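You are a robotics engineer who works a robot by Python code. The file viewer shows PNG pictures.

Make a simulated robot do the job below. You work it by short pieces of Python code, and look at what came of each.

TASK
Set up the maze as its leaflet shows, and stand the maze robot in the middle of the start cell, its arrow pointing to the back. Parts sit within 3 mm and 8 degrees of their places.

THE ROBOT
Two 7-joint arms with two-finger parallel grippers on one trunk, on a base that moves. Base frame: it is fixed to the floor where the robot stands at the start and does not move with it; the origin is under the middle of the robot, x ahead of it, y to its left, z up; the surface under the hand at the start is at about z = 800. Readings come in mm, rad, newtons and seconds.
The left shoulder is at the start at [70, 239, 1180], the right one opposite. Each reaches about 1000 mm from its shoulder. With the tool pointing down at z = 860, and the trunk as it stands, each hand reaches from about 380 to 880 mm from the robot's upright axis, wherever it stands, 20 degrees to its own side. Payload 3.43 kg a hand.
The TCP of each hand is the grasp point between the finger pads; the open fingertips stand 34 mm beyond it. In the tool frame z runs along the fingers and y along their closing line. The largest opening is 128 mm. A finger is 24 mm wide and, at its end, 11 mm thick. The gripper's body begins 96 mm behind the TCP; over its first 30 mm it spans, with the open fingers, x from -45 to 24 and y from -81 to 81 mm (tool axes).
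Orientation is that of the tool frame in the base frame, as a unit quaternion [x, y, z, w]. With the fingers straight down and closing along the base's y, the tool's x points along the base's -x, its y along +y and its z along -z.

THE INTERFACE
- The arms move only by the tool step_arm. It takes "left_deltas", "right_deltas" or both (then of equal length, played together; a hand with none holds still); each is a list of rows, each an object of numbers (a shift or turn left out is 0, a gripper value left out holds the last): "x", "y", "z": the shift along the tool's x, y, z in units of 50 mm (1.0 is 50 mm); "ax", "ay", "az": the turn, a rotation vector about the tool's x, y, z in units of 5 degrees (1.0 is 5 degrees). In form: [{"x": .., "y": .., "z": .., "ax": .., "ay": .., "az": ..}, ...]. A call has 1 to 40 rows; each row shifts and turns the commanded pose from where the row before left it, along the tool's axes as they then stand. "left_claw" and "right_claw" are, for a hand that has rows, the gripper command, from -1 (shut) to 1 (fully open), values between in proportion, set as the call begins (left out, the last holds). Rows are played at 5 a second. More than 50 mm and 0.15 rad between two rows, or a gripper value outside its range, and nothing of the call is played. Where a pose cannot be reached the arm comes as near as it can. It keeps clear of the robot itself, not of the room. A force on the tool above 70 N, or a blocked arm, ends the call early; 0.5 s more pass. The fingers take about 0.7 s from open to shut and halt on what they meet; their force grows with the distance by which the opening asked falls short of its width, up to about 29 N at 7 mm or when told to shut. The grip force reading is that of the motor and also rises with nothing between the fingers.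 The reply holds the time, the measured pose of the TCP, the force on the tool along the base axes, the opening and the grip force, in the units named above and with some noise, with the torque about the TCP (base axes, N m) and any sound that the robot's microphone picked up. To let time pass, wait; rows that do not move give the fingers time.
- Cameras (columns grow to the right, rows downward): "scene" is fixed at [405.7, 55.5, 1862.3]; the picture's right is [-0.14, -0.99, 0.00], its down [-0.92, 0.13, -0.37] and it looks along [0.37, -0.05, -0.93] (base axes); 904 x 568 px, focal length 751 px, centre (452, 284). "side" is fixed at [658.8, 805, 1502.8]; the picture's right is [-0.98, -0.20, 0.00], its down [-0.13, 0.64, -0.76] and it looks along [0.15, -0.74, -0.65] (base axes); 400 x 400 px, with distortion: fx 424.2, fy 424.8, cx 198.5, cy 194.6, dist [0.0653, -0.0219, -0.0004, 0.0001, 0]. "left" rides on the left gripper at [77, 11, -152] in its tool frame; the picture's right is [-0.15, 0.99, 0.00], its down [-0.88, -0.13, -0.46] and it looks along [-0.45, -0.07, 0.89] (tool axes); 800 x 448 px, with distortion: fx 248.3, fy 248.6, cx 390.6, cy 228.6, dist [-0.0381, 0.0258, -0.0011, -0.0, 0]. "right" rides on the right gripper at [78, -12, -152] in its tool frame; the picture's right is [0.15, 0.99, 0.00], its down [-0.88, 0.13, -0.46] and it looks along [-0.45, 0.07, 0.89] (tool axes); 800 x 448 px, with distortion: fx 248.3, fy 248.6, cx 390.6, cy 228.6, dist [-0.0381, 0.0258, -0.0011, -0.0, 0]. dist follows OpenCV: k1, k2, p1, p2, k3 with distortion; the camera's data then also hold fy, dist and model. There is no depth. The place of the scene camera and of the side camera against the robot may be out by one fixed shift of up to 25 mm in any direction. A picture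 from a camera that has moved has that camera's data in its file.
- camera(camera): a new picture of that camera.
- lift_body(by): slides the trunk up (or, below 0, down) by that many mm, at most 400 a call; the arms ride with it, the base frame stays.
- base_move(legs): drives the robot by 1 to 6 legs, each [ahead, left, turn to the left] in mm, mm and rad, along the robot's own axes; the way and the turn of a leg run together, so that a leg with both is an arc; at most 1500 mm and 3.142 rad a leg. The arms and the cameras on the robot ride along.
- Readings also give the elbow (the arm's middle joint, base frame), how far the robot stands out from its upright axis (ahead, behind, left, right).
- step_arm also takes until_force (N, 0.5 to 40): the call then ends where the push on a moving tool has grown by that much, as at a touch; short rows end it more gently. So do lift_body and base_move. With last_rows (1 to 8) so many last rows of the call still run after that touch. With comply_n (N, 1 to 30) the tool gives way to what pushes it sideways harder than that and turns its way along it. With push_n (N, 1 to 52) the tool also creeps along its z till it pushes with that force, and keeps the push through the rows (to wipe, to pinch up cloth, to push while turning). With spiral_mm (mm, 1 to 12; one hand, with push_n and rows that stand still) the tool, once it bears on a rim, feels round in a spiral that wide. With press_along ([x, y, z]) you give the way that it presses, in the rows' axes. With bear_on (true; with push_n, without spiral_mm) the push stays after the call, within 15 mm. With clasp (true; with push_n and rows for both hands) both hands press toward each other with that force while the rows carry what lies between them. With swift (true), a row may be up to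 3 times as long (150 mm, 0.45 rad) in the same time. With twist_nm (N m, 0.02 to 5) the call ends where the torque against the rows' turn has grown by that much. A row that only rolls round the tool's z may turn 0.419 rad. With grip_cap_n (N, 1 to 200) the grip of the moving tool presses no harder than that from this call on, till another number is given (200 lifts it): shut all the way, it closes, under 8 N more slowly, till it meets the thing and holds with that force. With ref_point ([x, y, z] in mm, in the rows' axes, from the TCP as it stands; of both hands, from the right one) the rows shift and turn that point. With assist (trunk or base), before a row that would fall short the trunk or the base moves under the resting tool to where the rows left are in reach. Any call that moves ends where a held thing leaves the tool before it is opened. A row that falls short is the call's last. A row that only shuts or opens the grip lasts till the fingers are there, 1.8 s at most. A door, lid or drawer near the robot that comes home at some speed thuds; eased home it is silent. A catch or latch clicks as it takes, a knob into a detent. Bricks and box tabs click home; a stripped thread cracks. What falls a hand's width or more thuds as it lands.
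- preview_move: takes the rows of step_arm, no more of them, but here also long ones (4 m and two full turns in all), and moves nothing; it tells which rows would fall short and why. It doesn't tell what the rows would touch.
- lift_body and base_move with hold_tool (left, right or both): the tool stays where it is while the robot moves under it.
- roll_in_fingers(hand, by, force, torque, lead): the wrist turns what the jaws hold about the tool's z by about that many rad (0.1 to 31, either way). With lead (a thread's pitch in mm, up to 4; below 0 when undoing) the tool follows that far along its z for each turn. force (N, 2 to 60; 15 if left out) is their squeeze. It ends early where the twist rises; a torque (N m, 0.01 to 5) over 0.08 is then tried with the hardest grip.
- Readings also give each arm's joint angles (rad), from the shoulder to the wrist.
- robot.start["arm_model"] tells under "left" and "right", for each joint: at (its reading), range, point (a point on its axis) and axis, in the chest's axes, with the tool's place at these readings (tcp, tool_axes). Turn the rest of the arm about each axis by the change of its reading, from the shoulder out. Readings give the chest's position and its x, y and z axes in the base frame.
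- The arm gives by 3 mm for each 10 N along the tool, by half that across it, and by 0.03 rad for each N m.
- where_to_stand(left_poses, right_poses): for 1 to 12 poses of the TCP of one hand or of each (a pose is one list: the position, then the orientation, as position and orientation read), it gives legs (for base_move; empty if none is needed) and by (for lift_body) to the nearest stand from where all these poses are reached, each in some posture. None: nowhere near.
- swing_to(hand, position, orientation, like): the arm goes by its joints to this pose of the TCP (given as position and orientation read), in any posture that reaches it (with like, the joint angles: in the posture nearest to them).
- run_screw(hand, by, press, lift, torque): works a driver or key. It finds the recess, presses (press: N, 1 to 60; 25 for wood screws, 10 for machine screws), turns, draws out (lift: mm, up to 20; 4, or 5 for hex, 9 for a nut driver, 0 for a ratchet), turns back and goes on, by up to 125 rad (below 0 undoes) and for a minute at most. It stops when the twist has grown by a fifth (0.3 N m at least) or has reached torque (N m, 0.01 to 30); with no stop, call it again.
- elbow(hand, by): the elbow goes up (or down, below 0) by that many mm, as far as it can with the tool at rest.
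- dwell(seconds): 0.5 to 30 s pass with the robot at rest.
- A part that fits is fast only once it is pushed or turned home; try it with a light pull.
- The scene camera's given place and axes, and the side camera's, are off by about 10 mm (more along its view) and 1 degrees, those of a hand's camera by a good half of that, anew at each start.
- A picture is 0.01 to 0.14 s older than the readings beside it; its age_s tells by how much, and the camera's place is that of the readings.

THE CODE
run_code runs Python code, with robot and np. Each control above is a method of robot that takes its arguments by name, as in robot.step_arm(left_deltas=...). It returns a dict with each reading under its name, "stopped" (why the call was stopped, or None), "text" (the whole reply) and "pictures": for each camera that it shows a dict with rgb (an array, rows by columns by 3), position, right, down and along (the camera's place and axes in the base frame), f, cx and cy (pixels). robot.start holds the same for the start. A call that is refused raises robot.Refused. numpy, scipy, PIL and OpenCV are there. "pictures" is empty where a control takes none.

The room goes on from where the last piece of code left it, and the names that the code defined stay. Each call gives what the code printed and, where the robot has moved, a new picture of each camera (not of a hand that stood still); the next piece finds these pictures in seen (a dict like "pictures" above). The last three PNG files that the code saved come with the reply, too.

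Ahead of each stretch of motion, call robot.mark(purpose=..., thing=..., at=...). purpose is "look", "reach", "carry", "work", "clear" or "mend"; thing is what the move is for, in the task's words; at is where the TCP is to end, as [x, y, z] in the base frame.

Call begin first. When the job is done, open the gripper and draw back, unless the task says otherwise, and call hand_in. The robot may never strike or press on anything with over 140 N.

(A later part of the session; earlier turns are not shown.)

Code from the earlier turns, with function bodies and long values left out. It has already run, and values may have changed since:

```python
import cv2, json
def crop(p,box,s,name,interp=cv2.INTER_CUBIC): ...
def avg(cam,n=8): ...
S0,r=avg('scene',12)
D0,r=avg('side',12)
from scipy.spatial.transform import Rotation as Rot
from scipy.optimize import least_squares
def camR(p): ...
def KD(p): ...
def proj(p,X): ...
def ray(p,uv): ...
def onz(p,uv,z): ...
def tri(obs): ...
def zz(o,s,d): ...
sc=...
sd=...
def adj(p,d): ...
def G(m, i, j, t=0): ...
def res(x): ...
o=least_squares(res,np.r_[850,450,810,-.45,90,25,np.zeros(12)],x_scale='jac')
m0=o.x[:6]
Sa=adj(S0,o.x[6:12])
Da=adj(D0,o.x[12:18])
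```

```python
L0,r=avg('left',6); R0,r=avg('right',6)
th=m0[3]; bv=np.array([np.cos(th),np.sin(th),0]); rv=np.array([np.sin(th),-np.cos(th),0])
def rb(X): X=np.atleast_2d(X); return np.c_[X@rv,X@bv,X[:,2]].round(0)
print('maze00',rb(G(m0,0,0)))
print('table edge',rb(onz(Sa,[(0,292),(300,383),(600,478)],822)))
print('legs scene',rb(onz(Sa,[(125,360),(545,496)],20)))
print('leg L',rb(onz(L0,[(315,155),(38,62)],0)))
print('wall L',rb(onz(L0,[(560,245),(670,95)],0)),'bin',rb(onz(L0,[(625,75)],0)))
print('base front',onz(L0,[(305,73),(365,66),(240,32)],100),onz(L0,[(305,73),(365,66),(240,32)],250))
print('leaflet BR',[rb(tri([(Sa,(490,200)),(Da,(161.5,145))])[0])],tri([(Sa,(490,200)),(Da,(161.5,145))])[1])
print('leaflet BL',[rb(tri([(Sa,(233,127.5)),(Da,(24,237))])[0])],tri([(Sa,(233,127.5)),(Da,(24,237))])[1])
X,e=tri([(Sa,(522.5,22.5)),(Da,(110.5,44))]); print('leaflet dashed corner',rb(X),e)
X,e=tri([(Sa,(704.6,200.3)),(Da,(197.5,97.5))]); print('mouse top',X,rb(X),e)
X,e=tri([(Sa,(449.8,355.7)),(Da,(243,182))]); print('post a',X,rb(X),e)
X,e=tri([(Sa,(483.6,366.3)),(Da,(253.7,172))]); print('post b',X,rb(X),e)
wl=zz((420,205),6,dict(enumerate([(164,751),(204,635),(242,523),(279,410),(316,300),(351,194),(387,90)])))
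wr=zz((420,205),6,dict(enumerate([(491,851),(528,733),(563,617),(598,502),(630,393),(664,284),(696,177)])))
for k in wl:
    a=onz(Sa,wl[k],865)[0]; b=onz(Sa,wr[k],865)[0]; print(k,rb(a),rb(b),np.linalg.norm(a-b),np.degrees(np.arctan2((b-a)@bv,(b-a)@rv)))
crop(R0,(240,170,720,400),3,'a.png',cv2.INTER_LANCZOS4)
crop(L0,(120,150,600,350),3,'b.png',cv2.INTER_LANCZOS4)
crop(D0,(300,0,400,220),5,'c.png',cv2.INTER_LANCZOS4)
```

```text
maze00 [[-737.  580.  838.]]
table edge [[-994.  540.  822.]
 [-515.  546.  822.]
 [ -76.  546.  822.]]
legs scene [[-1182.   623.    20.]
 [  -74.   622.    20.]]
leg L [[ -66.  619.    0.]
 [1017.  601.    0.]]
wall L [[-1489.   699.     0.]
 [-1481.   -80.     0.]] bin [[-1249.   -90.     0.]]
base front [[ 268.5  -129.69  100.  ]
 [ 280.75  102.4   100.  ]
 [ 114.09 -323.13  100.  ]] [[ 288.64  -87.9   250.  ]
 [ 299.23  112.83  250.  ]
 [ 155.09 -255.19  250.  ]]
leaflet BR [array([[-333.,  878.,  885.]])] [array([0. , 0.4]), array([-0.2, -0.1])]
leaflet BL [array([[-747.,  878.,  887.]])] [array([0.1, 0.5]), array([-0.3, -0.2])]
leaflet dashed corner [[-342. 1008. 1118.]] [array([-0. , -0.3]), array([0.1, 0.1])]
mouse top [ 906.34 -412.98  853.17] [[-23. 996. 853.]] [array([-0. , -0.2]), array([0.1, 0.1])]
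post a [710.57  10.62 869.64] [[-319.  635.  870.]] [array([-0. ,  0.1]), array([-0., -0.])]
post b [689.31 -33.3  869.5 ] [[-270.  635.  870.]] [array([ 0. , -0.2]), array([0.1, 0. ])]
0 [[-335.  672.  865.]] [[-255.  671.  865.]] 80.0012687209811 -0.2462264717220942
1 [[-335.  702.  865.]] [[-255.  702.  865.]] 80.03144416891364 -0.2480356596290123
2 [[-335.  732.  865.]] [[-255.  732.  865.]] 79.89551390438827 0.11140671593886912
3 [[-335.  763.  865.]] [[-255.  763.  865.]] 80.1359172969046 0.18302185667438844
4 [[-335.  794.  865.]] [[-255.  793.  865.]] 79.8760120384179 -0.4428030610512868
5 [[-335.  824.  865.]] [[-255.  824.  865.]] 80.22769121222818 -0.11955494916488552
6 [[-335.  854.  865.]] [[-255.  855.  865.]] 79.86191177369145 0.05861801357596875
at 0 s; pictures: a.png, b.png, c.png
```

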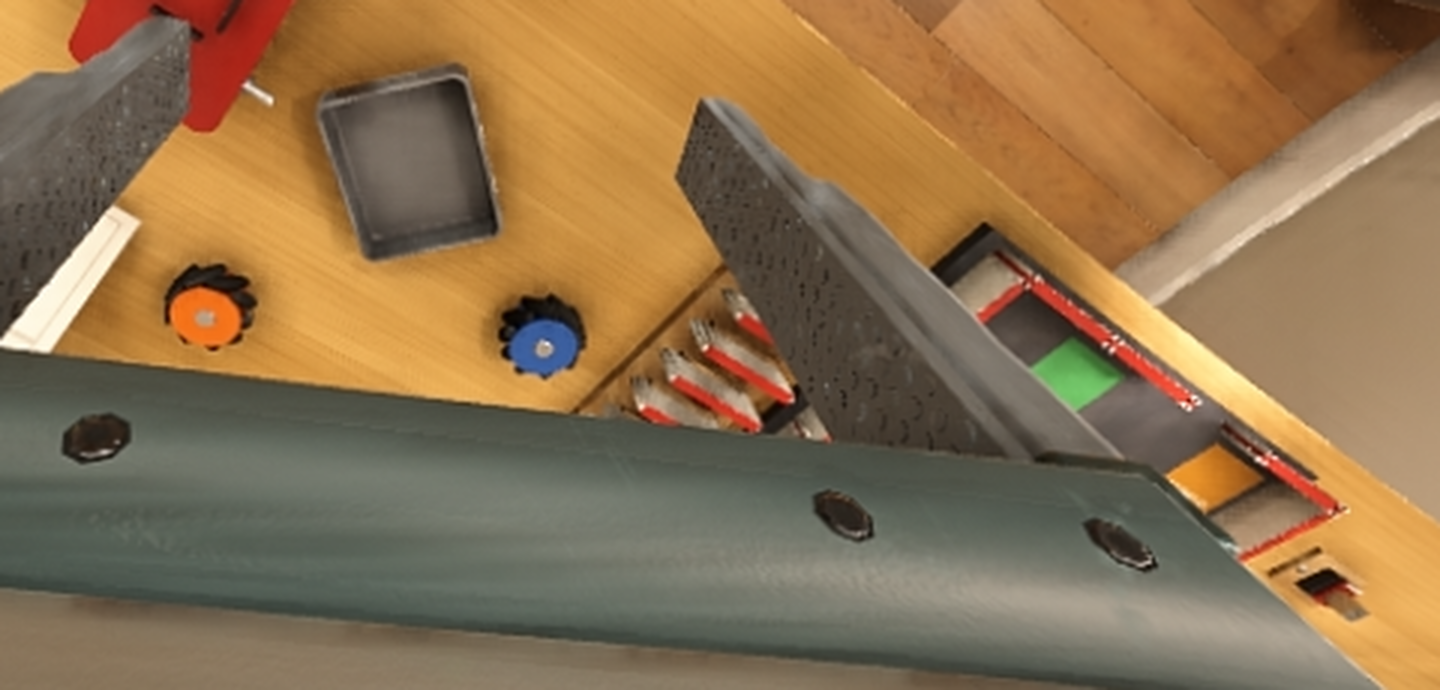

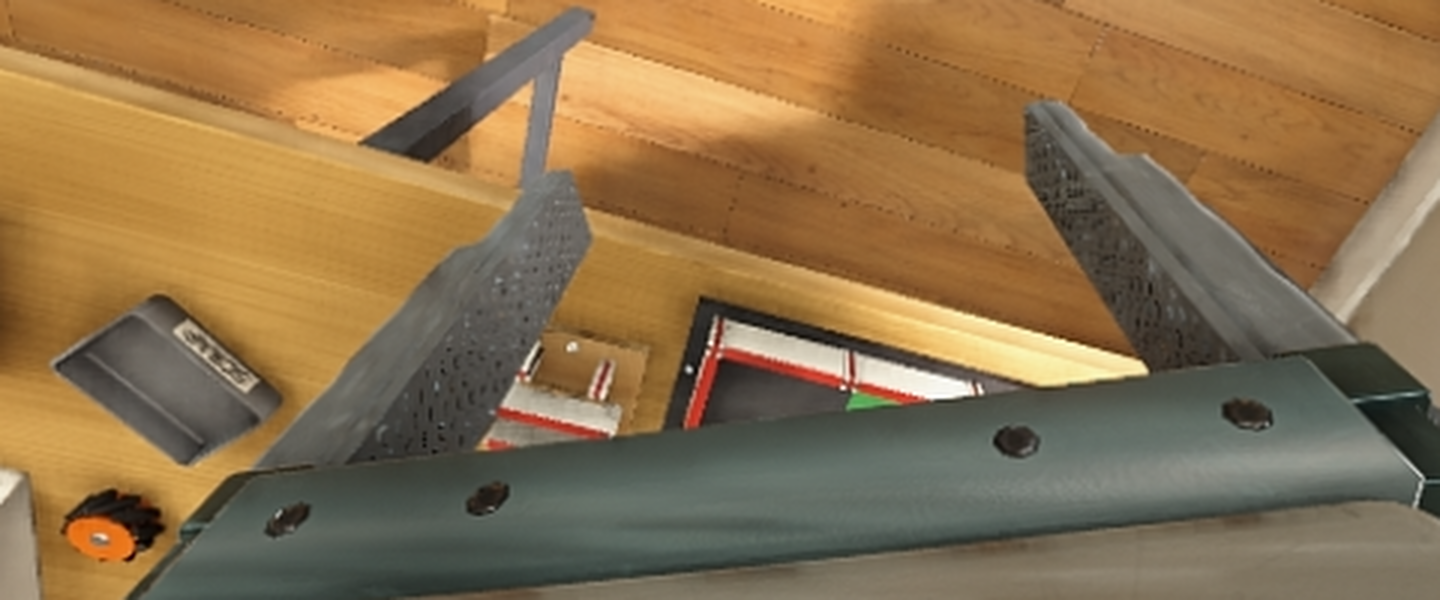

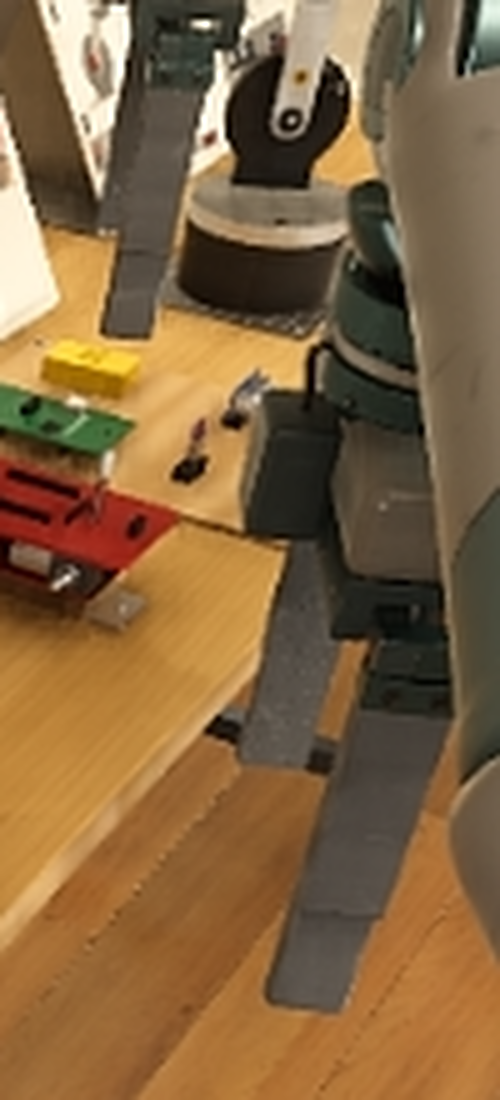

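```python
AM=robot.start['arm_model']
def fk(hand,q):
    a=AM[hand]; R=np.eye(3); t=np.zeros(3); pts=[]
    for i in range(7):
        p=np.array(a['point'][i]); ax=np.array(a['axis'][i]); ax=ax/np.linalg.norm(ax)
        pts.append(R@p+t)
        Ri=Rot.from_rotvec(ax*(q[i]-a['at'][i])).as_matrix()
        t=R@(p-Ri@p)+t; R=R@Ri
    return R@np.array(a['tcp'])+t, R@np.array(a['tool_axes']).T, np.array(pts)
def Rdown(h):
    x=np.array([np.cos(h),np.sin(h),0]); z=np.array([0,0,-1.]); return np.array([x,np.cross(z,x),z]).T
def ik(hand,p,R,q0=None):
    a=AM[hand]; rg=np.array(a['range']); mid=rg.mean(1); hw=(rg[:,1]-rg[:,0])/2
    def f(q):
        P_,R_,_=fk(hand,q); return np.r_[(P_-p),200*Rot.from_matrix(R_@R.T).as_rotvec(),1.0*((q-mid)/hw)**3]
    o=least_squares(f,np.clip(a['at'] if q0 is None else q0,rg[:,0]+.02,rg[:,1]-.02),bounds=(rg[:,0],rg[:,1]))
    return o.x,np.linalg.norm(o.fun[:6]),np.min(hw-abs(o.x-mid))
HB=th+np.pi; HL=th+np.pi/2
def W(r_,b_,z): return r_*rv+b_*bv+[0,0,z]
# mouse heading
a=onz(Sa,[(670+372/12,170+452/12),(670+535/12,170+425/12),(670+315/12,170+308/12),(670+478/12,170+278/12)],853); print(a)
d=(a[1]-a[0]+a[3]-a[2]); hm=np.arctan2(d[1],d[0]); print('mouse heading',np.degrees(hm))
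T={'postb':(W(-270,635,880),HB),'w1':(W(-295,672,880),HL),'w7':(W(-295,855,880),HL),'p12':(G(m0,1,2,1.5),HB),'p31':(G(m0,3,1,1.5),HB),'w2.5':(G(m0,2,2.5,1.5),HB),'wf':(G(m0,1.5,0,1.5),HL),'w20':(G(m0,2,.5,1.5),HB),'start':(G(m0,.5,.5,1.5),HB),'mouse':(np.array([912,-420,860]),hm+np.pi)}
for st in [(300,270,0,1179),(300,230,0,1179),(300,230,0,1100)]:
    print(st, rb([st[0],st[1],0]))
    Rz=Rot.from_euler('z',st[2]).as_matrix(); c=np.array([st[0],st[1],st[3]])+Rz@[8,0,0]
    for k,(p,h) in T.items():
        q,e,mg=ik('right',Rz.T@(p-c),Rz.T@Rdown(h)); print('  ',k,q,round(e,1),round(mg,2),rb(Rz@fk('right',q)[2][3]+c))
print(robot.where_to_stand(right_poses=[list(map(float,np.r_[p,Rot.from_matrix(Rdown(h)).as_quat()])) for p,h in T.values()])['text'])
```

```text
[[ 894.43 -404.03  853.  ]
 [ 895.28 -425.72  853.  ]
 [ 915.77 -402.43  853.  ]
 [ 917.07 -424.38  853.  ]]
mouse heading -87.17753295789666
(300, 270, 0, 1179) [[-374.  152.    0.]]
   postb [ 1.44  1.16 -1.66  2.46 -1.76  1.48 -1.38] 0.0 0.05 [[  65.  667. 1152.]]
   w1 [ 1.49  1.09 -1.69  2.33 -1.73  1.46  0.13] 0.0 0.18 [[  40.  684. 1158.]]
   w7 [ 1.53  1.   -1.69  1.74 -1.62  1.43 -0.37] 0.0 0.58 [[   4.  705. 1166.]]
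   p12 [ 1.58  0.23 -1.77  1.38 -1.52  1.38 -1.54] 0.0 0.63 [[-317.  733. 1180.]]
   p31 [ 1.6   0.62 -1.79  2.08 -1.65  1.38 -1.22] 0.0 0.43 [[-150.  750. 1184.]]
   w2.5 [ 1.58  0.43 -1.77  1.5  -1.54  1.38 -1.63] 0.0 0.63 [[-232.  750. 1180.]]
   wf [ 1.62  0.23 -1.81  1.94 -1.6   1.34  0.59] 0.0 0.57 [[-314.  734. 1196.]]
   w20 [ 1.62  0.38 -1.81  1.98 -1.61  1.35 -1.09] 0.0 0.54 [[-254.  747. 1193.]]
   start [ 1.6   0.08 -1.78  1.58 -1.54  1.36 -1.21] 0.0 0.49 [[-374.  711. 1187.]]
   mouse [ 1.41  1.12 -1.57  0.98 -1.55  1.42 -1.76] 0.0 0.59 [[  50.  677. 1147.]]
(300, 230, 0, 1179) [[-338.  170.    0.]]
   postb [ 1.49  1.04 -1.72  2.48 -1.76  1.47 -1.24] 0.0 0.04 [[  57.  713. 1157.]]
   w1 [ 1.52  0.98 -1.73  2.35 -1.73  1.45  0.25] 0.0 0.17 [[  36.  725. 1162.]]
   w7 [ 1.54  0.94 -1.71  1.78 -1.62  1.42 -0.27] 0.0 0.59 [[  16.  734. 1168.]]
   p12 [ 1.58  0.14 -1.76  1.31 -1.51  1.39 -1.53] 0.0 0.54 [[-316.  738. 1177.]]
   p31 [ 1.61  0.52 -1.8   2.05 -1.64  1.36 -1.16] 0.0 0.47 [[-157.  769. 1189.]]
   w2.5 [ 1.58  0.35 -1.77  1.46 -1.53  1.38 -1.59] 0.0 0.63 [[-230.  763. 1181.]]
   wf [ 1.62  0.14 -1.8   1.87 -1.59  1.34  0.6 ] 0.0 0.54 [[-316.  738. 1195.]]
   w20 [ 1.62  0.28 -1.81  1.92 -1.6   1.34 -1.06] 0.0 0.6 [[-259.  756. 1195.]]
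   start [ 1.59 -0.01 -1.77  1.48 -1.53  1.38 -1.21] 0.0 0.4 [[-372.  710. 1182.]]
   mouse [ 1.41  1.14 -1.58  1.13 -1.57  1.41 -1.63] 0.0 0.59 [[  93.  689. 1148.]]
(300, 230, 0, 1100) [[-338.  170.    0.]]
   postb [ 1.75  1.04 -1.73  2.49 -1.52  1.5  -1.25] 0.0 0.02 [[  59.  711. 1139.]]
   w1 [ 1.75  0.99 -1.75  2.36 -1.51  1.48  0.24] 0.0 0.15 [[  39.  721. 1144.]]
   w7 [ 1.73  0.94 -1.76  1.79 -1.49  1.49 -0.28] 0.0 0.52 [[  19.  731. 1140.]]
   p12 [ 1.72  0.14 -1.78  1.32 -1.38  1.43 -1.54] 0.0 0.54 [[-314.  735. 1158.]]
   p31 [ 1.78  0.52 -1.79  2.06 -1.46  1.38 -1.19] 0.0 0.45 [[-152.  763. 1176.]]
   w2.5 [ 1.73  0.35 -1.79  1.47 -1.4   1.43 -1.6 ] 0.0 0.58 [[-227.  759. 1161.]]
   wf [ 1.79  0.15 -1.77  1.88 -1.41  1.35  0.57] 0.0 0.55 [[-310.  731. 1188.]]
   w20 [ 1.78  0.28 -1.79  1.93 -1.42  1.36 -1.09] 0.0 0.59 [[-253.  749. 1185.]]
   start [ 1.74 -0.   -1.76  1.49 -1.38  1.4  -1.23] 0.0 0.4 [[-369.  706. 1169.]]
   mouse [ 1.61  1.16 -1.66  1.16 -1.53  1.53 -1.62] 0.0 0.47 [[  98.  687. 1107.]]
legs: [[450.0, 150.0, 0.0]]
by: 200.0
at 0 s; pictures: scene, side
```

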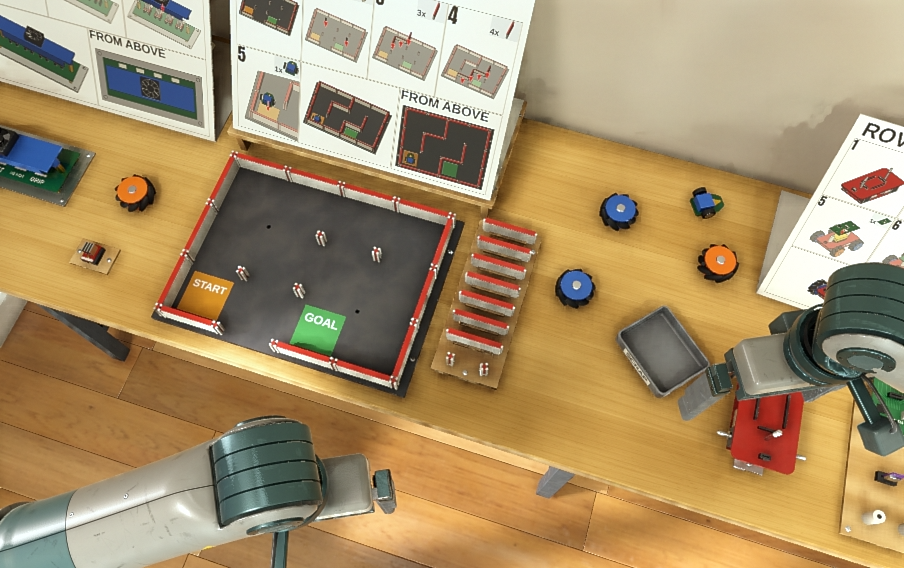

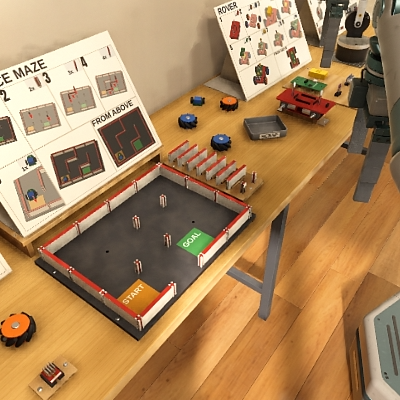

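```python
st=(260,250,0,1179); c=np.array([268,250,1179.])
for k in ['postb','start','mouse']:
    p,h=T[k]; q,e,mg=ik('right',p-c,Rdown(h)); print(k,q,e,mg)
robot.mark(purpose='reach',thing='first post in the rack',at=[803,-56,1074])
r=robot.base_move(legs=[[263,251,0]]); print(r['text'])
```

```text
postb [ 1.5   1.06 -1.7   2.35 -1.73  1.46 -1.39] 0.006175765308318894 0.16110839328255588
start [ 1.58  0.02 -1.76  1.38 -1.52  1.38 -1.33] 0.0024885968000582957 0.4197951583610695
mouse [ 1.43  1.   -1.59  0.84 -1.53  1.42 -1.79] 0.0019933992730828648 0.584367558153577
clock: 3.0
left_position: [752.3, 425.5, 1057.1]
left_orientation: [-0.003, 1.0, 0.001, 0.0]
left_contact_force: [-0.1, 0.8, -0.6]
left_ft_torque: [0.02, -0.01, 0.0]
left_finger_gap: 127.9
left_grip_force: 0.1
left_joint angles: [1.489, 0.649, -1.11, 2.114, -1.41, 1.955, -1.662]
left_elbow: [686.0, 727.9, 1164.5]
right_position: [800.9, -50.4, 1072.6]
right_orientation: [-0.004, 1.0, 0.0, -0.001]
right_contact_force: [0.2, -0.3, 0.4]
right_ft_torque: [-0.03, 0.01, -0.02]
right_finger_gap: 128.0
right_grip_force: 0.1
right_joint angles: [1.461, 0.892, -1.037, 1.951, -1.466, 2.011, -2.079]
right_elbow: [625.3, -297.1, 1165.0]
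trunk travel left (down, up): [-660.0, 280.0]
robot x, y, heading: [256.4, 254.2, 0.003]
stands out: [596.0, 299.0, 556.0, 640.0]
chest position: [262.8, 252.4, 1180.0]
chest axes: [[1.0, 0.0049, -0.0038], [-0.0049, 1.0, 0.0006], [0.0038, -0.0006, 1.0]]
at 3 s; pictures: scene, right, left, side
```

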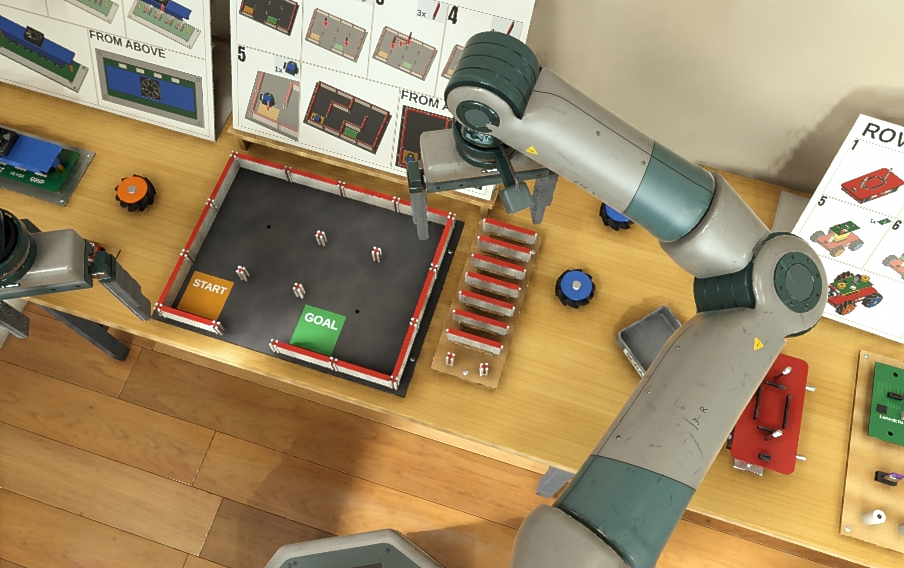

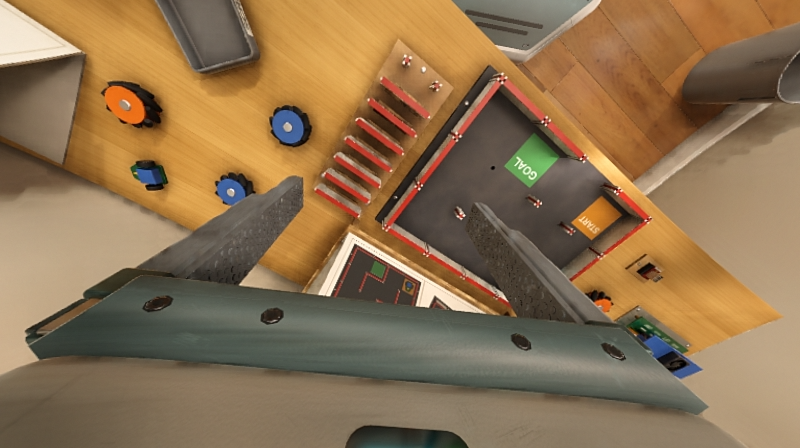

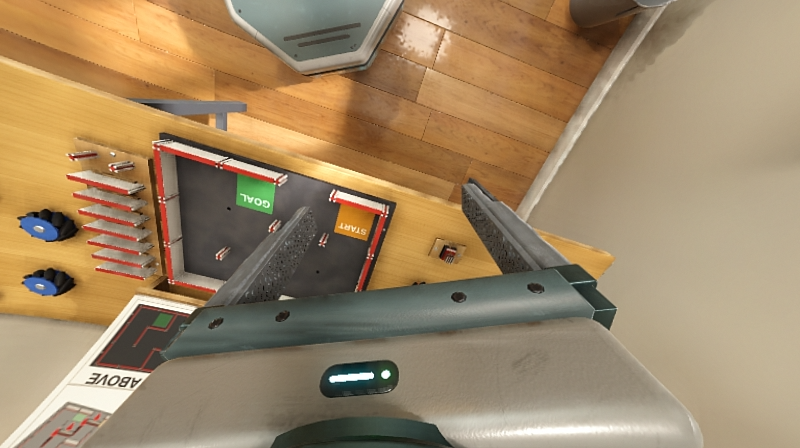

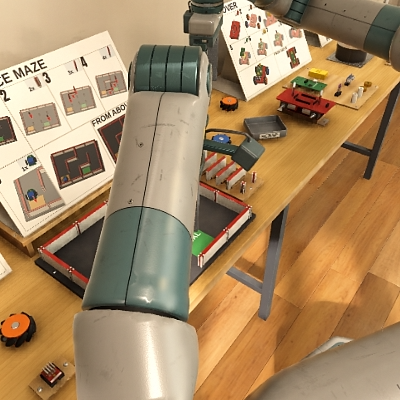

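```python
last=r
rr=robot.camera(camera='right'); print(rr.keys(), rr['text'])
ps=[robot.camera(camera='right')['pictures']['right'] for i in range(10)]
print(np.array([p['position'] for p in ps])); print(np.array([Rot.from_matrix(camR(p).T@camR(ps[0])).as_rotvec()*1000 for p in ps]))
R1,_=avg('right',6); L1,_=avg('left',6); S1,_=avg('scene',6); D1,_=avg('side',6)
crop(R1,(300,30,480,230),6,'a.png',cv2.INTER_LANCZOS4)
crop(R1,(420,50,660,270),6,'b.png',cv2.INTER_LANCZOS4)
crop(R1,(115,145,185,205),12,'c.png',cv2.INTER_LANCZOS4)
```

```text
dict_keys(['stopped', 'text', 'taken', 'pictures']) taken
[[ 725.1  -62.8 1224.4]
 [ 725.1  -62.8 1224.4]
 [ 725.1  -62.8 1224.4]
 [ 725.1  -62.8 1224.4]
 [ 725.1  -62.8 1224.4]
 [ 725.1  -62.8 1224.4]
 [ 725.1  -62.8 1224.4]
 [ 725.1  -62.8 1224.4]
 [ 725.1  -62.8 1224.4]
 [ 725.1  -62.8 1224.4]]
[[0. 0. 0.]
 [0. 0. 0.]
 [0. 0. 0.]
 [0. 0. 0.]
 [0. 0. 0.]
 [0. 0. 0.]
 [0. 0. 0.]
 [0. 0. 0.]
 [0. 0. 0.]
 [0. 0. 0.]]
at 3 s; pictures: a.png, b.png, c.png
```

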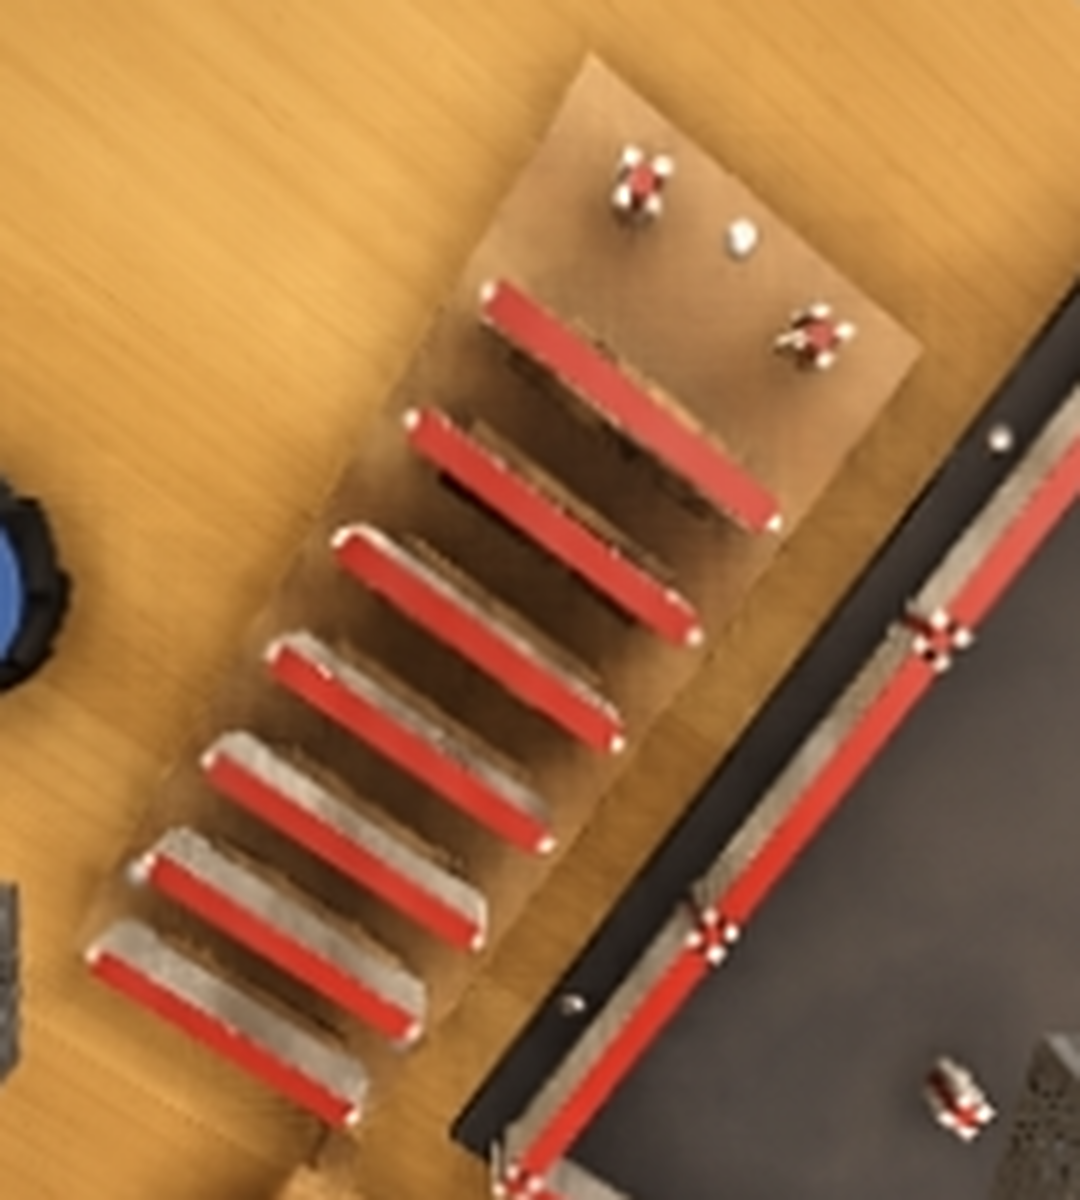

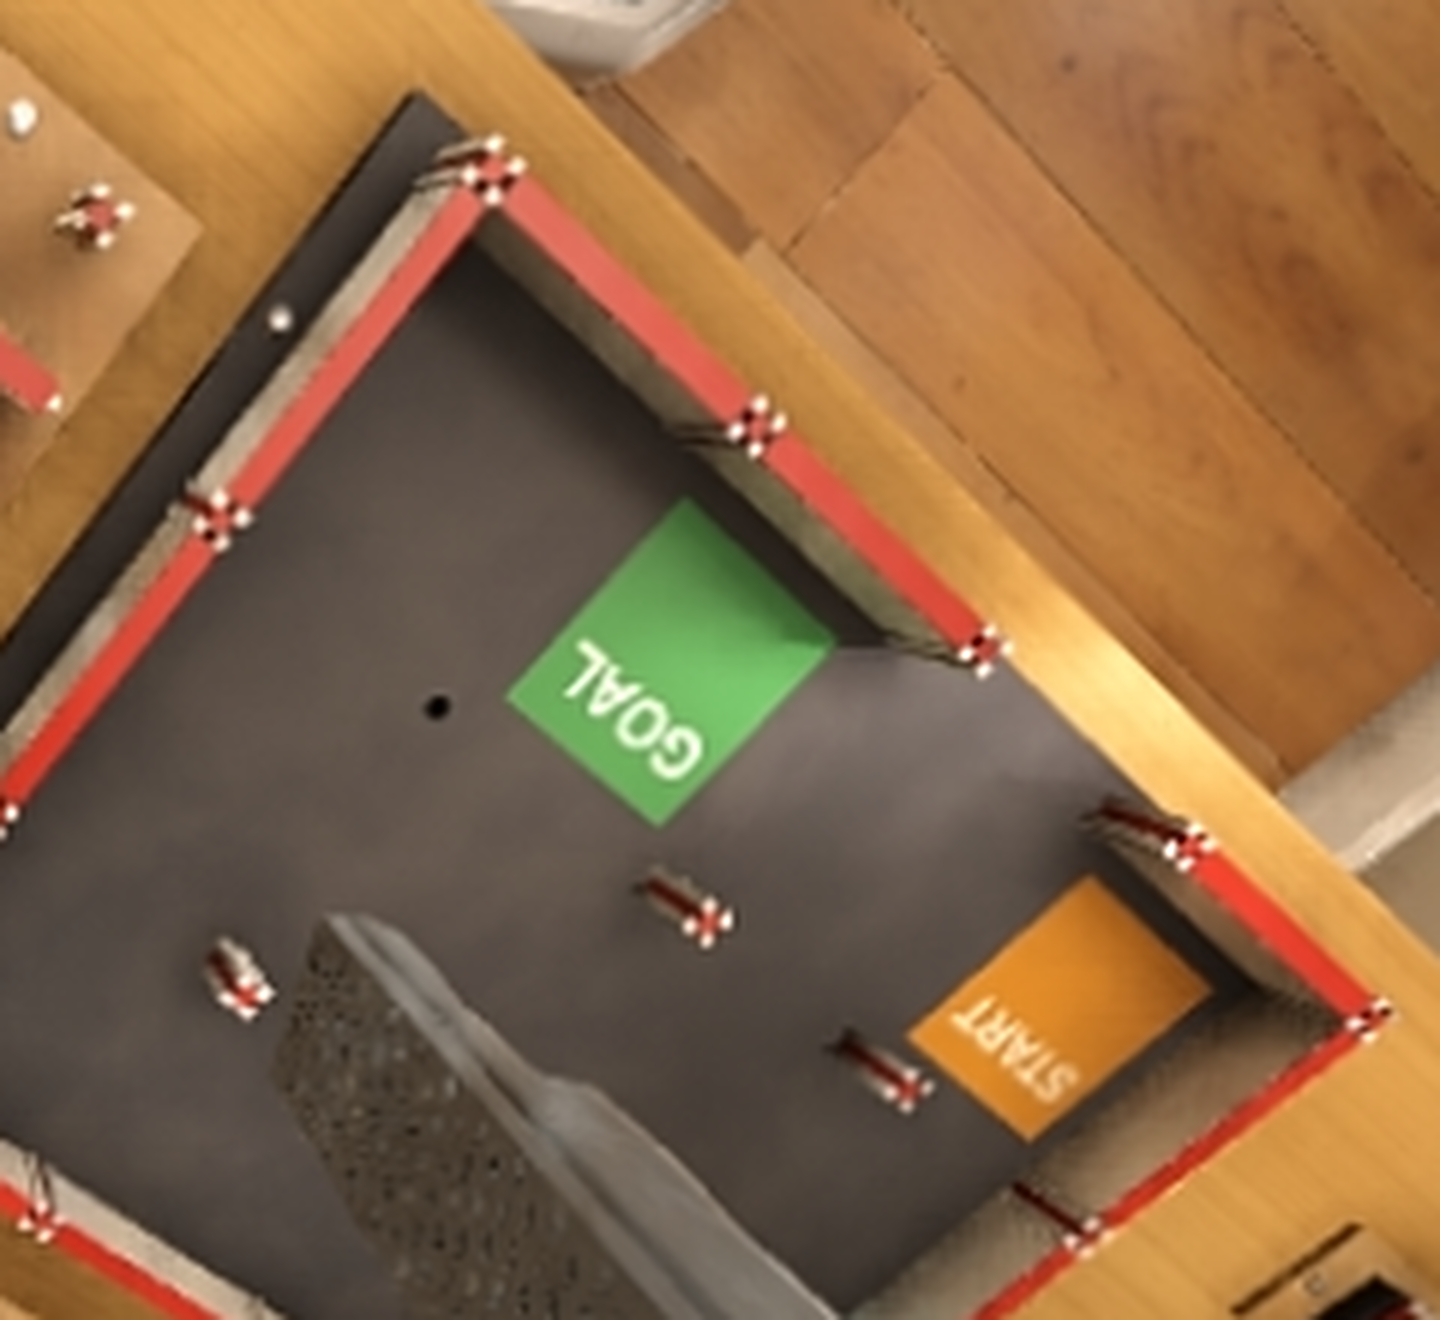

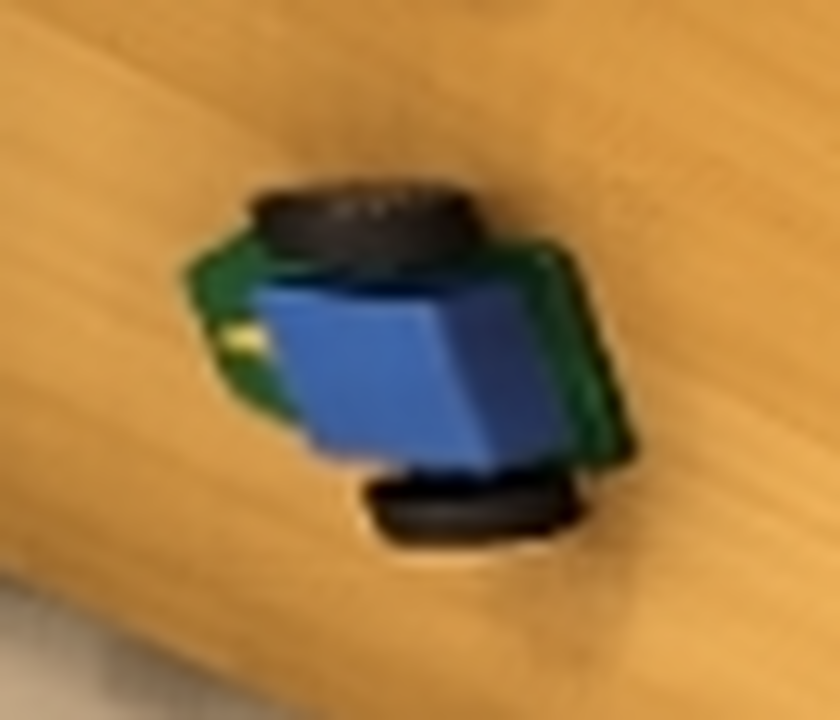

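```python
# general bundle adjustment.  keys: ('P',i,j) post top, ('H',i,j) hole, ('Q',cell,si,sj) label corner, ('W',k,side) wall end, ('R',k) rack post top
def K3(d): return {(('P' if k[2] else 'H'),k[0],k[1]):v for k,v in d.items()}
oS=K3(sc); oD=K3(sd)
for k in wl: oS[('W',k,-1)]=wl[k]; oS[('W',k,1)]=wr[k]
oS.update(zz((420,205),6,{('R',0):(182,908),('R',1):(385,970)}))
oS.update(zz((140,140),6,{('Q',0,-1,1):(332,783),('Q',0,1,1):(567,857)})); oS.update(zz((260,170),6,{('Q',2,-1,1):(272,805),('Q',2,1,1):(518,881)}))
oD.update(zz((25,150),6,{('Q',0,1,1):(683,771),('Q',2,-1,1):(907,567),('Q',2,1,1):(1017,464),('R',0):(1310,197),('R',1):(1374,136)}))
o1=zz((300,30),6,{('R',1):(642,181),('R',0):(821,335),('W',0,1):(488,291),('W',0,-1):(773,522),('W',1,1):(412,418),('W',1,-1):(694,636),('W',2,1):(340,540),('W',2,-1):(617,743),('W',3,1):(273,654),('W',3,-1):(546,845),('W',4,1):(209,761),('W',4,-1):(478,942),('W',5,1):(149,861),('W',5,-1):(413,1033),('W',6,1):(93,955),('W',6,-1):(352,1118),('P',4,2):(712,935),('P',4,3):(520,1185)})
o1.update(zz((420,50),6,{('P',4,0):(493,171),('P',4,1):(219,518),('P',3,0):(756,427),('P',2,0):(985,649),('P',1,0):(1189,846),('P',0,0):(1369,1019),('P',2,1):(709,922),('P',1,1):(910,1088),('P',0,1):(1088,1235),('P',3,2):(248,996),('H',3,1):(437,707),('Q',2,1,-1):(688,496),('Q',2,-1,-1):(838,639),('Q',2,-1,1):(658,828),('Q',2,1,1):(505,697),('Q',0,1,-1):(1092,876),('Q',0,-1,-1):(1212,990),('Q',0,-1,1):(1030,1142),('Q',0,1,1):(906,1037)}))
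views={'S':dict(p=S0,o=oS,fixed=True),'D':dict(p=D0,o=oD,fixed=True),'R1':dict(p=R1,o=o1,fixed=False)}
def adjc(p,d):
    # correction given in the camera's own axes
    q=dict(p); R=camR(p); q['position']=p['position']+d[:3]@R
    q['right'],q['down'],q['along']=Rot.from_rotvec(d[3:6]).as_matrix().T@R; return q
def pt(M,k):
    m=M['m']
    if k[0]=='P': return G(m,k[1],k[2],1)
    if k[0]=='H': return G(m,k[1],k[2],0)
    if k[0]=='Q': return G(m,k[1]+.5+k[2]*M['q'][0]/m[4],.5+k[3]*M['q'][0]/m[4],0)
    if k[0]=='W':
        w=M['w'].reshape(7,3)[k[1]]; return np.array([w[0]+k[2]*M['wl'][0]*np.sin(w[2]),w[1]-k[2]*M['wl'][0]*np.cos(w[2]),M['wl'][1]])
    if k[0]=='R': return np.r_[M['rp'][2*k[1]:2*k[1]+2],M['rp'][4]]
M=dict(m=m0.copy(),q=np.array([30.]),w=np.concatenate([np.r_[W(-295,672+30.5*k,0)[:2],th] for k in range(7)]),wl=np.array([40.,868]),rp=np.array([710,10,689,-33,868.]),mount=np.zeros(6))
def camof(M,n):
    v=views[n]
    return adjc(v['p'],M['v'+n]) if v['fixed'] else adjc(adjc(v['p'],M['mount']),M['v'+n])
def BA(M,pitch=None,verbose=True):
    M=dict(M)
    for n in views: M.setdefault('v'+n,np.zeros(6))
    ks=list(M); ix=np.cumsum([0]+[len(M[k]) for k in ks])
    un=lambda x:{k:x[ix[i]:ix[i+1]] for i,k in enumerate(ks)}
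    def f(x):
        A=un(x); r=[A['mount']/np.r_[[4]*3,[.008]*3]]
        if pitch: r.append([(A['m'][4]-pitch)/.01])
        for n,v in views.items():
            r.append(A['v'+n]/(np.r_[[15]*3,[.012]*3] if v['fixed'] else np.r_[[.5]*3,[.002]*3]))
            r.append((proj(camof(A,n),[pt(A,k) for k in v['o']])-np.array(list(v['o'].values()))).ravel()/.25)
        return np.concatenate(r)
    o=least_squares(f,np.concatenate([M[k] for k in ks]),x_scale='jac',loss='soft_l1',f_scale=2); A=un(o.x)
    if verbose:
        print('rms',np.std(o.fun),'theta',np.degrees(A['m'][3]))
        for k in A:
            print(k,A[k]*np.r_[1,1,1,1e3,1e3,1e3] if (k[0]=='v' or k=='mount') else A[k])
    return A
M=BA(M); M90=BA(M,90)
```

```text
rms 0.7558148069798413 theta -26.309966897597644
m [830.75 403.34 817.    -0.46  89.82  29.23]
q [32.03]
w [ 714.98  -40.53   -0.46  742.62  -54.24   -0.46  770.4   -67.97   -0.46  798.41  -81.64   -0.46  826.2   -95.29   -0.46  853.88 -109.07   -0.46
  881.46 -122.82   -0.46]
wl [ 40.57 845.04]
rp [693.66  -2.44 671.7  -47.07 846.68]
mount [ 0.36  2.47 -0.    7.26  8.61 -0.21]
vS [10.35 15.58 -5.66  7.62  8.56  5.6 ]
vD [13.72 12.81 10.01  9.96  5.44  9.52]
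vR1 [ 0.01  0.04 -0.    0.42  0.48 -0.01]
rms 0.75427660777699 theta -26.310357323079735
m [831.01 404.16 816.08  -0.46  90.    29.29]
q [32.09]
w [ 715.01  -40.6    -0.46  742.71  -54.34   -0.46  770.53  -68.09   -0.46  798.6   -81.79   -0.46  826.45  -95.46   -0.46  854.18 -109.27   -0.46
  881.81 -123.05   -0.46]
wl [ 40.65 844.18]
rp [693.64  -2.43 671.64 -47.15 845.82]
mount [ 0.25  2.45  0.11  7.24  8.6  -0.21]
vS [10.33 15.74 -6.97  7.63  8.56  5.6 ]
vD [13.5  13.55  8.53  9.96  5.45  9.52]
vR1 [ 0.    0.04  0.    0.41  0.48 -0.01]
at 3 s; pictures: none, as the robot has not moved
```

```python
M=M90; th=M['m'][3]; HB=th+np.pi; HL=th+np.pi/2
bv=np.array([np.cos(th),np.sin(th),0]); rv=np.array([np.sin(th),-np.cos(th),0])
def pose(r,h='right'): return np.array(r[h+'_position'],float),Rot.from_quat(r[h+'_orientation']).as_matrix()
def rows_from(p,R,way):
    out=[]
    for p1,R1_ in way:
        d=R.T@(p1-p)/50; a=np.degrees(Rot.from_matrix(R.T@R1_).as_rotvec())/5
        out.append(dict(zip(['x','y','z','ax','ay','az'],map(float,np.r_[d,a])))); p,R=p1,R1_
    return out
def slerp(Ra,Rb,s): return Ra@Rot.from_rotvec(s*Rot.from_matrix(Ra.T@Rb).as_rotvec()).as_matrix()
def line(p,R,p1,R1_,step=40,n=None):
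    L=np.linalg.norm(p1-p); A=Rot.from_matrix(R.T@R1_).magnitude()
    n=n or max(1,int(np.ceil(1.5*max(L/step,A/.14))))
    t=np.arange(1,n+1)/n; s=3*t**2-2*t**3
    return [(p+(p1-p)*u,slerp(R,R1_,u)) for u in s]
def claw(g): return float(2*g/128-1)
LOG=[]
def brief(r):
    p,R=pose(r); print('t',r['clock'],'p',p,'head %.2f'%np.degrees(np.arctan2(R[1,0],R[0,0])),'tilt',R[:2,2]*1e3,'F',r['right_contact_force'],'T',r['right_ft_torque'],'gap',r['right_finger_gap'],r['right_grip_force'],'stop',r['stopped'],[l for l in r['text'].split('\n') if not l.startswith(('left','right','clock','trunk','robot x','stands','chest'))])
p,R=pose(last); pl,Rl=pose(last,'left')
tp=np.array([693.6,-2.4,915]); tR=Rdown(HB)
n=13
rr_=rows_from(p,R,line(p,R,tp,tR,n=n)); ll_=rows_from(pl,Rl,line(pl,Rl,np.array([560,690,970.]),Rdown(np.radians(205)),n=n))
pv=robot.preview_move(left_deltas=ll_,right_deltas=rr_); print(pv['text'])
```

```text
left hand would fall short: row 10 (row 10: joint 4 at its end (1 is at the shoulder); short by 20.0 mm and 0.035 rad; the last pose is in reach with the trunk moved by -50.0 mm; with assist the robot looks for a place from which the rows are in reach)
at 3 s; pictures: scene, side
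```

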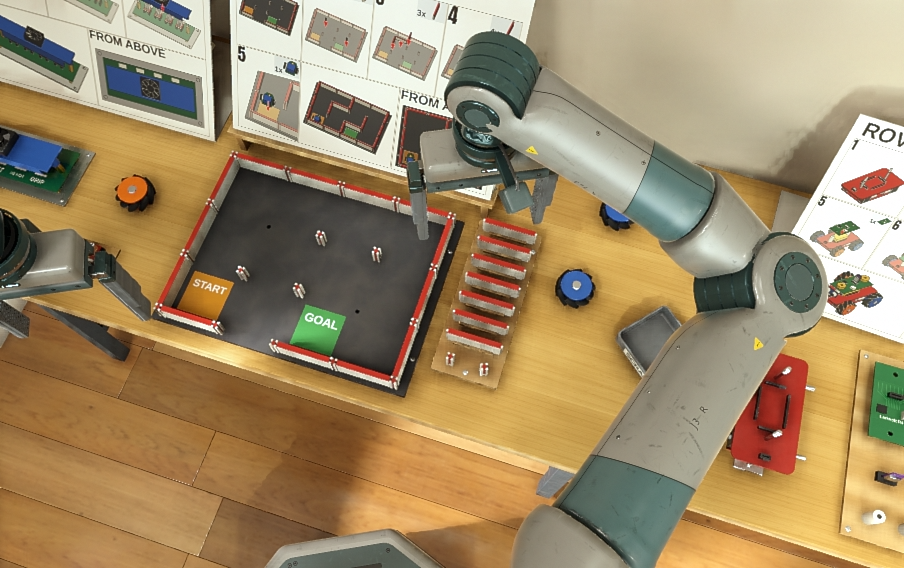

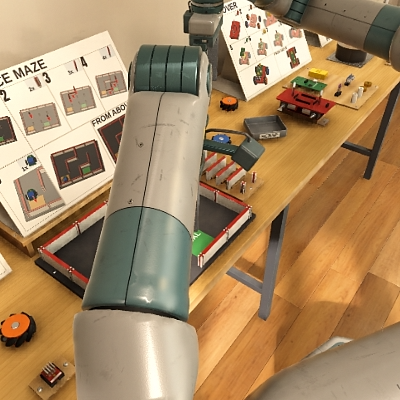

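```python
n=14
rr_=rows_from(p,R,line(p,R,tp,tR,n=n)); ll_=rows_from(pl,Rl,line(pl,Rl,np.array([615,770,970.]),Rdown(np.radians(215)),n=n))
pv=robot.preview_move(left_deltas=ll_,right_deltas=rr_); print(pv['text'])
if 'short' not in pv['text']:
    robot.mark(purpose='reach',thing='first post in the rack',at=tp.tolist())
    last=robot.step_arm(left_deltas=ll_,right_deltas=rr_,right_claw=claw(34)); print(last['text']); brief(last)
    R2,_=avg('right',6); crop(R2,(300,90,520,300),5,'a.png',cv2.INTER_LANCZOS4); crop(R2,(440,60,800,330),4,'b.png',cv2.INTER_LANCZOS4)
```

```text
every row is in reach
clock: 7.1
left_position: [613.5, 768.8, 969.0]
left_orientation: [-0.3, 0.954, 0.001, -0.001]
left_contact_force: [0.3, -0.1, -0.4]
left_ft_torque: [-0.02, 0.0, 0.03]
left_finger_gap: 127.9
left_grip_force: 0.1
left_joint angles: [1.367, 1.681, -1.295, 2.257, -1.508, 1.614, -1.957]
left_elbow: [313.8, 921.3, 1192.2]
right_position: [694.0, -0.8, 915.1]
right_orientation: [0.23, 0.973, -0.003, 0.0]
right_contact_force: [0.9, 0.2, 0.0]
right_ft_torque: [0.0, -0.01, -0.02]
right_finger_gap: 34.2
right_grip_force: 0.0
right_joint angles: [1.332, 0.981, -1.365, 2.361, -1.662, 1.672, -1.311]
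right_elbow: [589.8, -322.0, 1121.6]
left joints allow a turn about the tool's z of: [1.047, -4.887]
right joints allow a turn about the tool's z of: [4.363, -1.571]
trunk travel left (down, up): [-660.0, 280.0]
robot x, y, heading: [256.3, 254.2, 0.003]
stands out: [484.0, 299.0, 743.0, 651.0]
chest position: [261.8, 254.5, 1179.5]
chest axes: [[1.0, 0.0049, -0.0025], [-0.0049, 1.0, -0.0007], [0.0025, 0.0007, 1.0]]
t 7.1 p [694.   -0.8 915.1] head 153.40 tilt [-1.38 -5.84] F [0.9, 0.2, 0.0] T [0.0, -0.01, -0.02] gap 34.2 0.0 stop None []
at 7 s; pictures: scene, right, left, side, a.png, b.png
```

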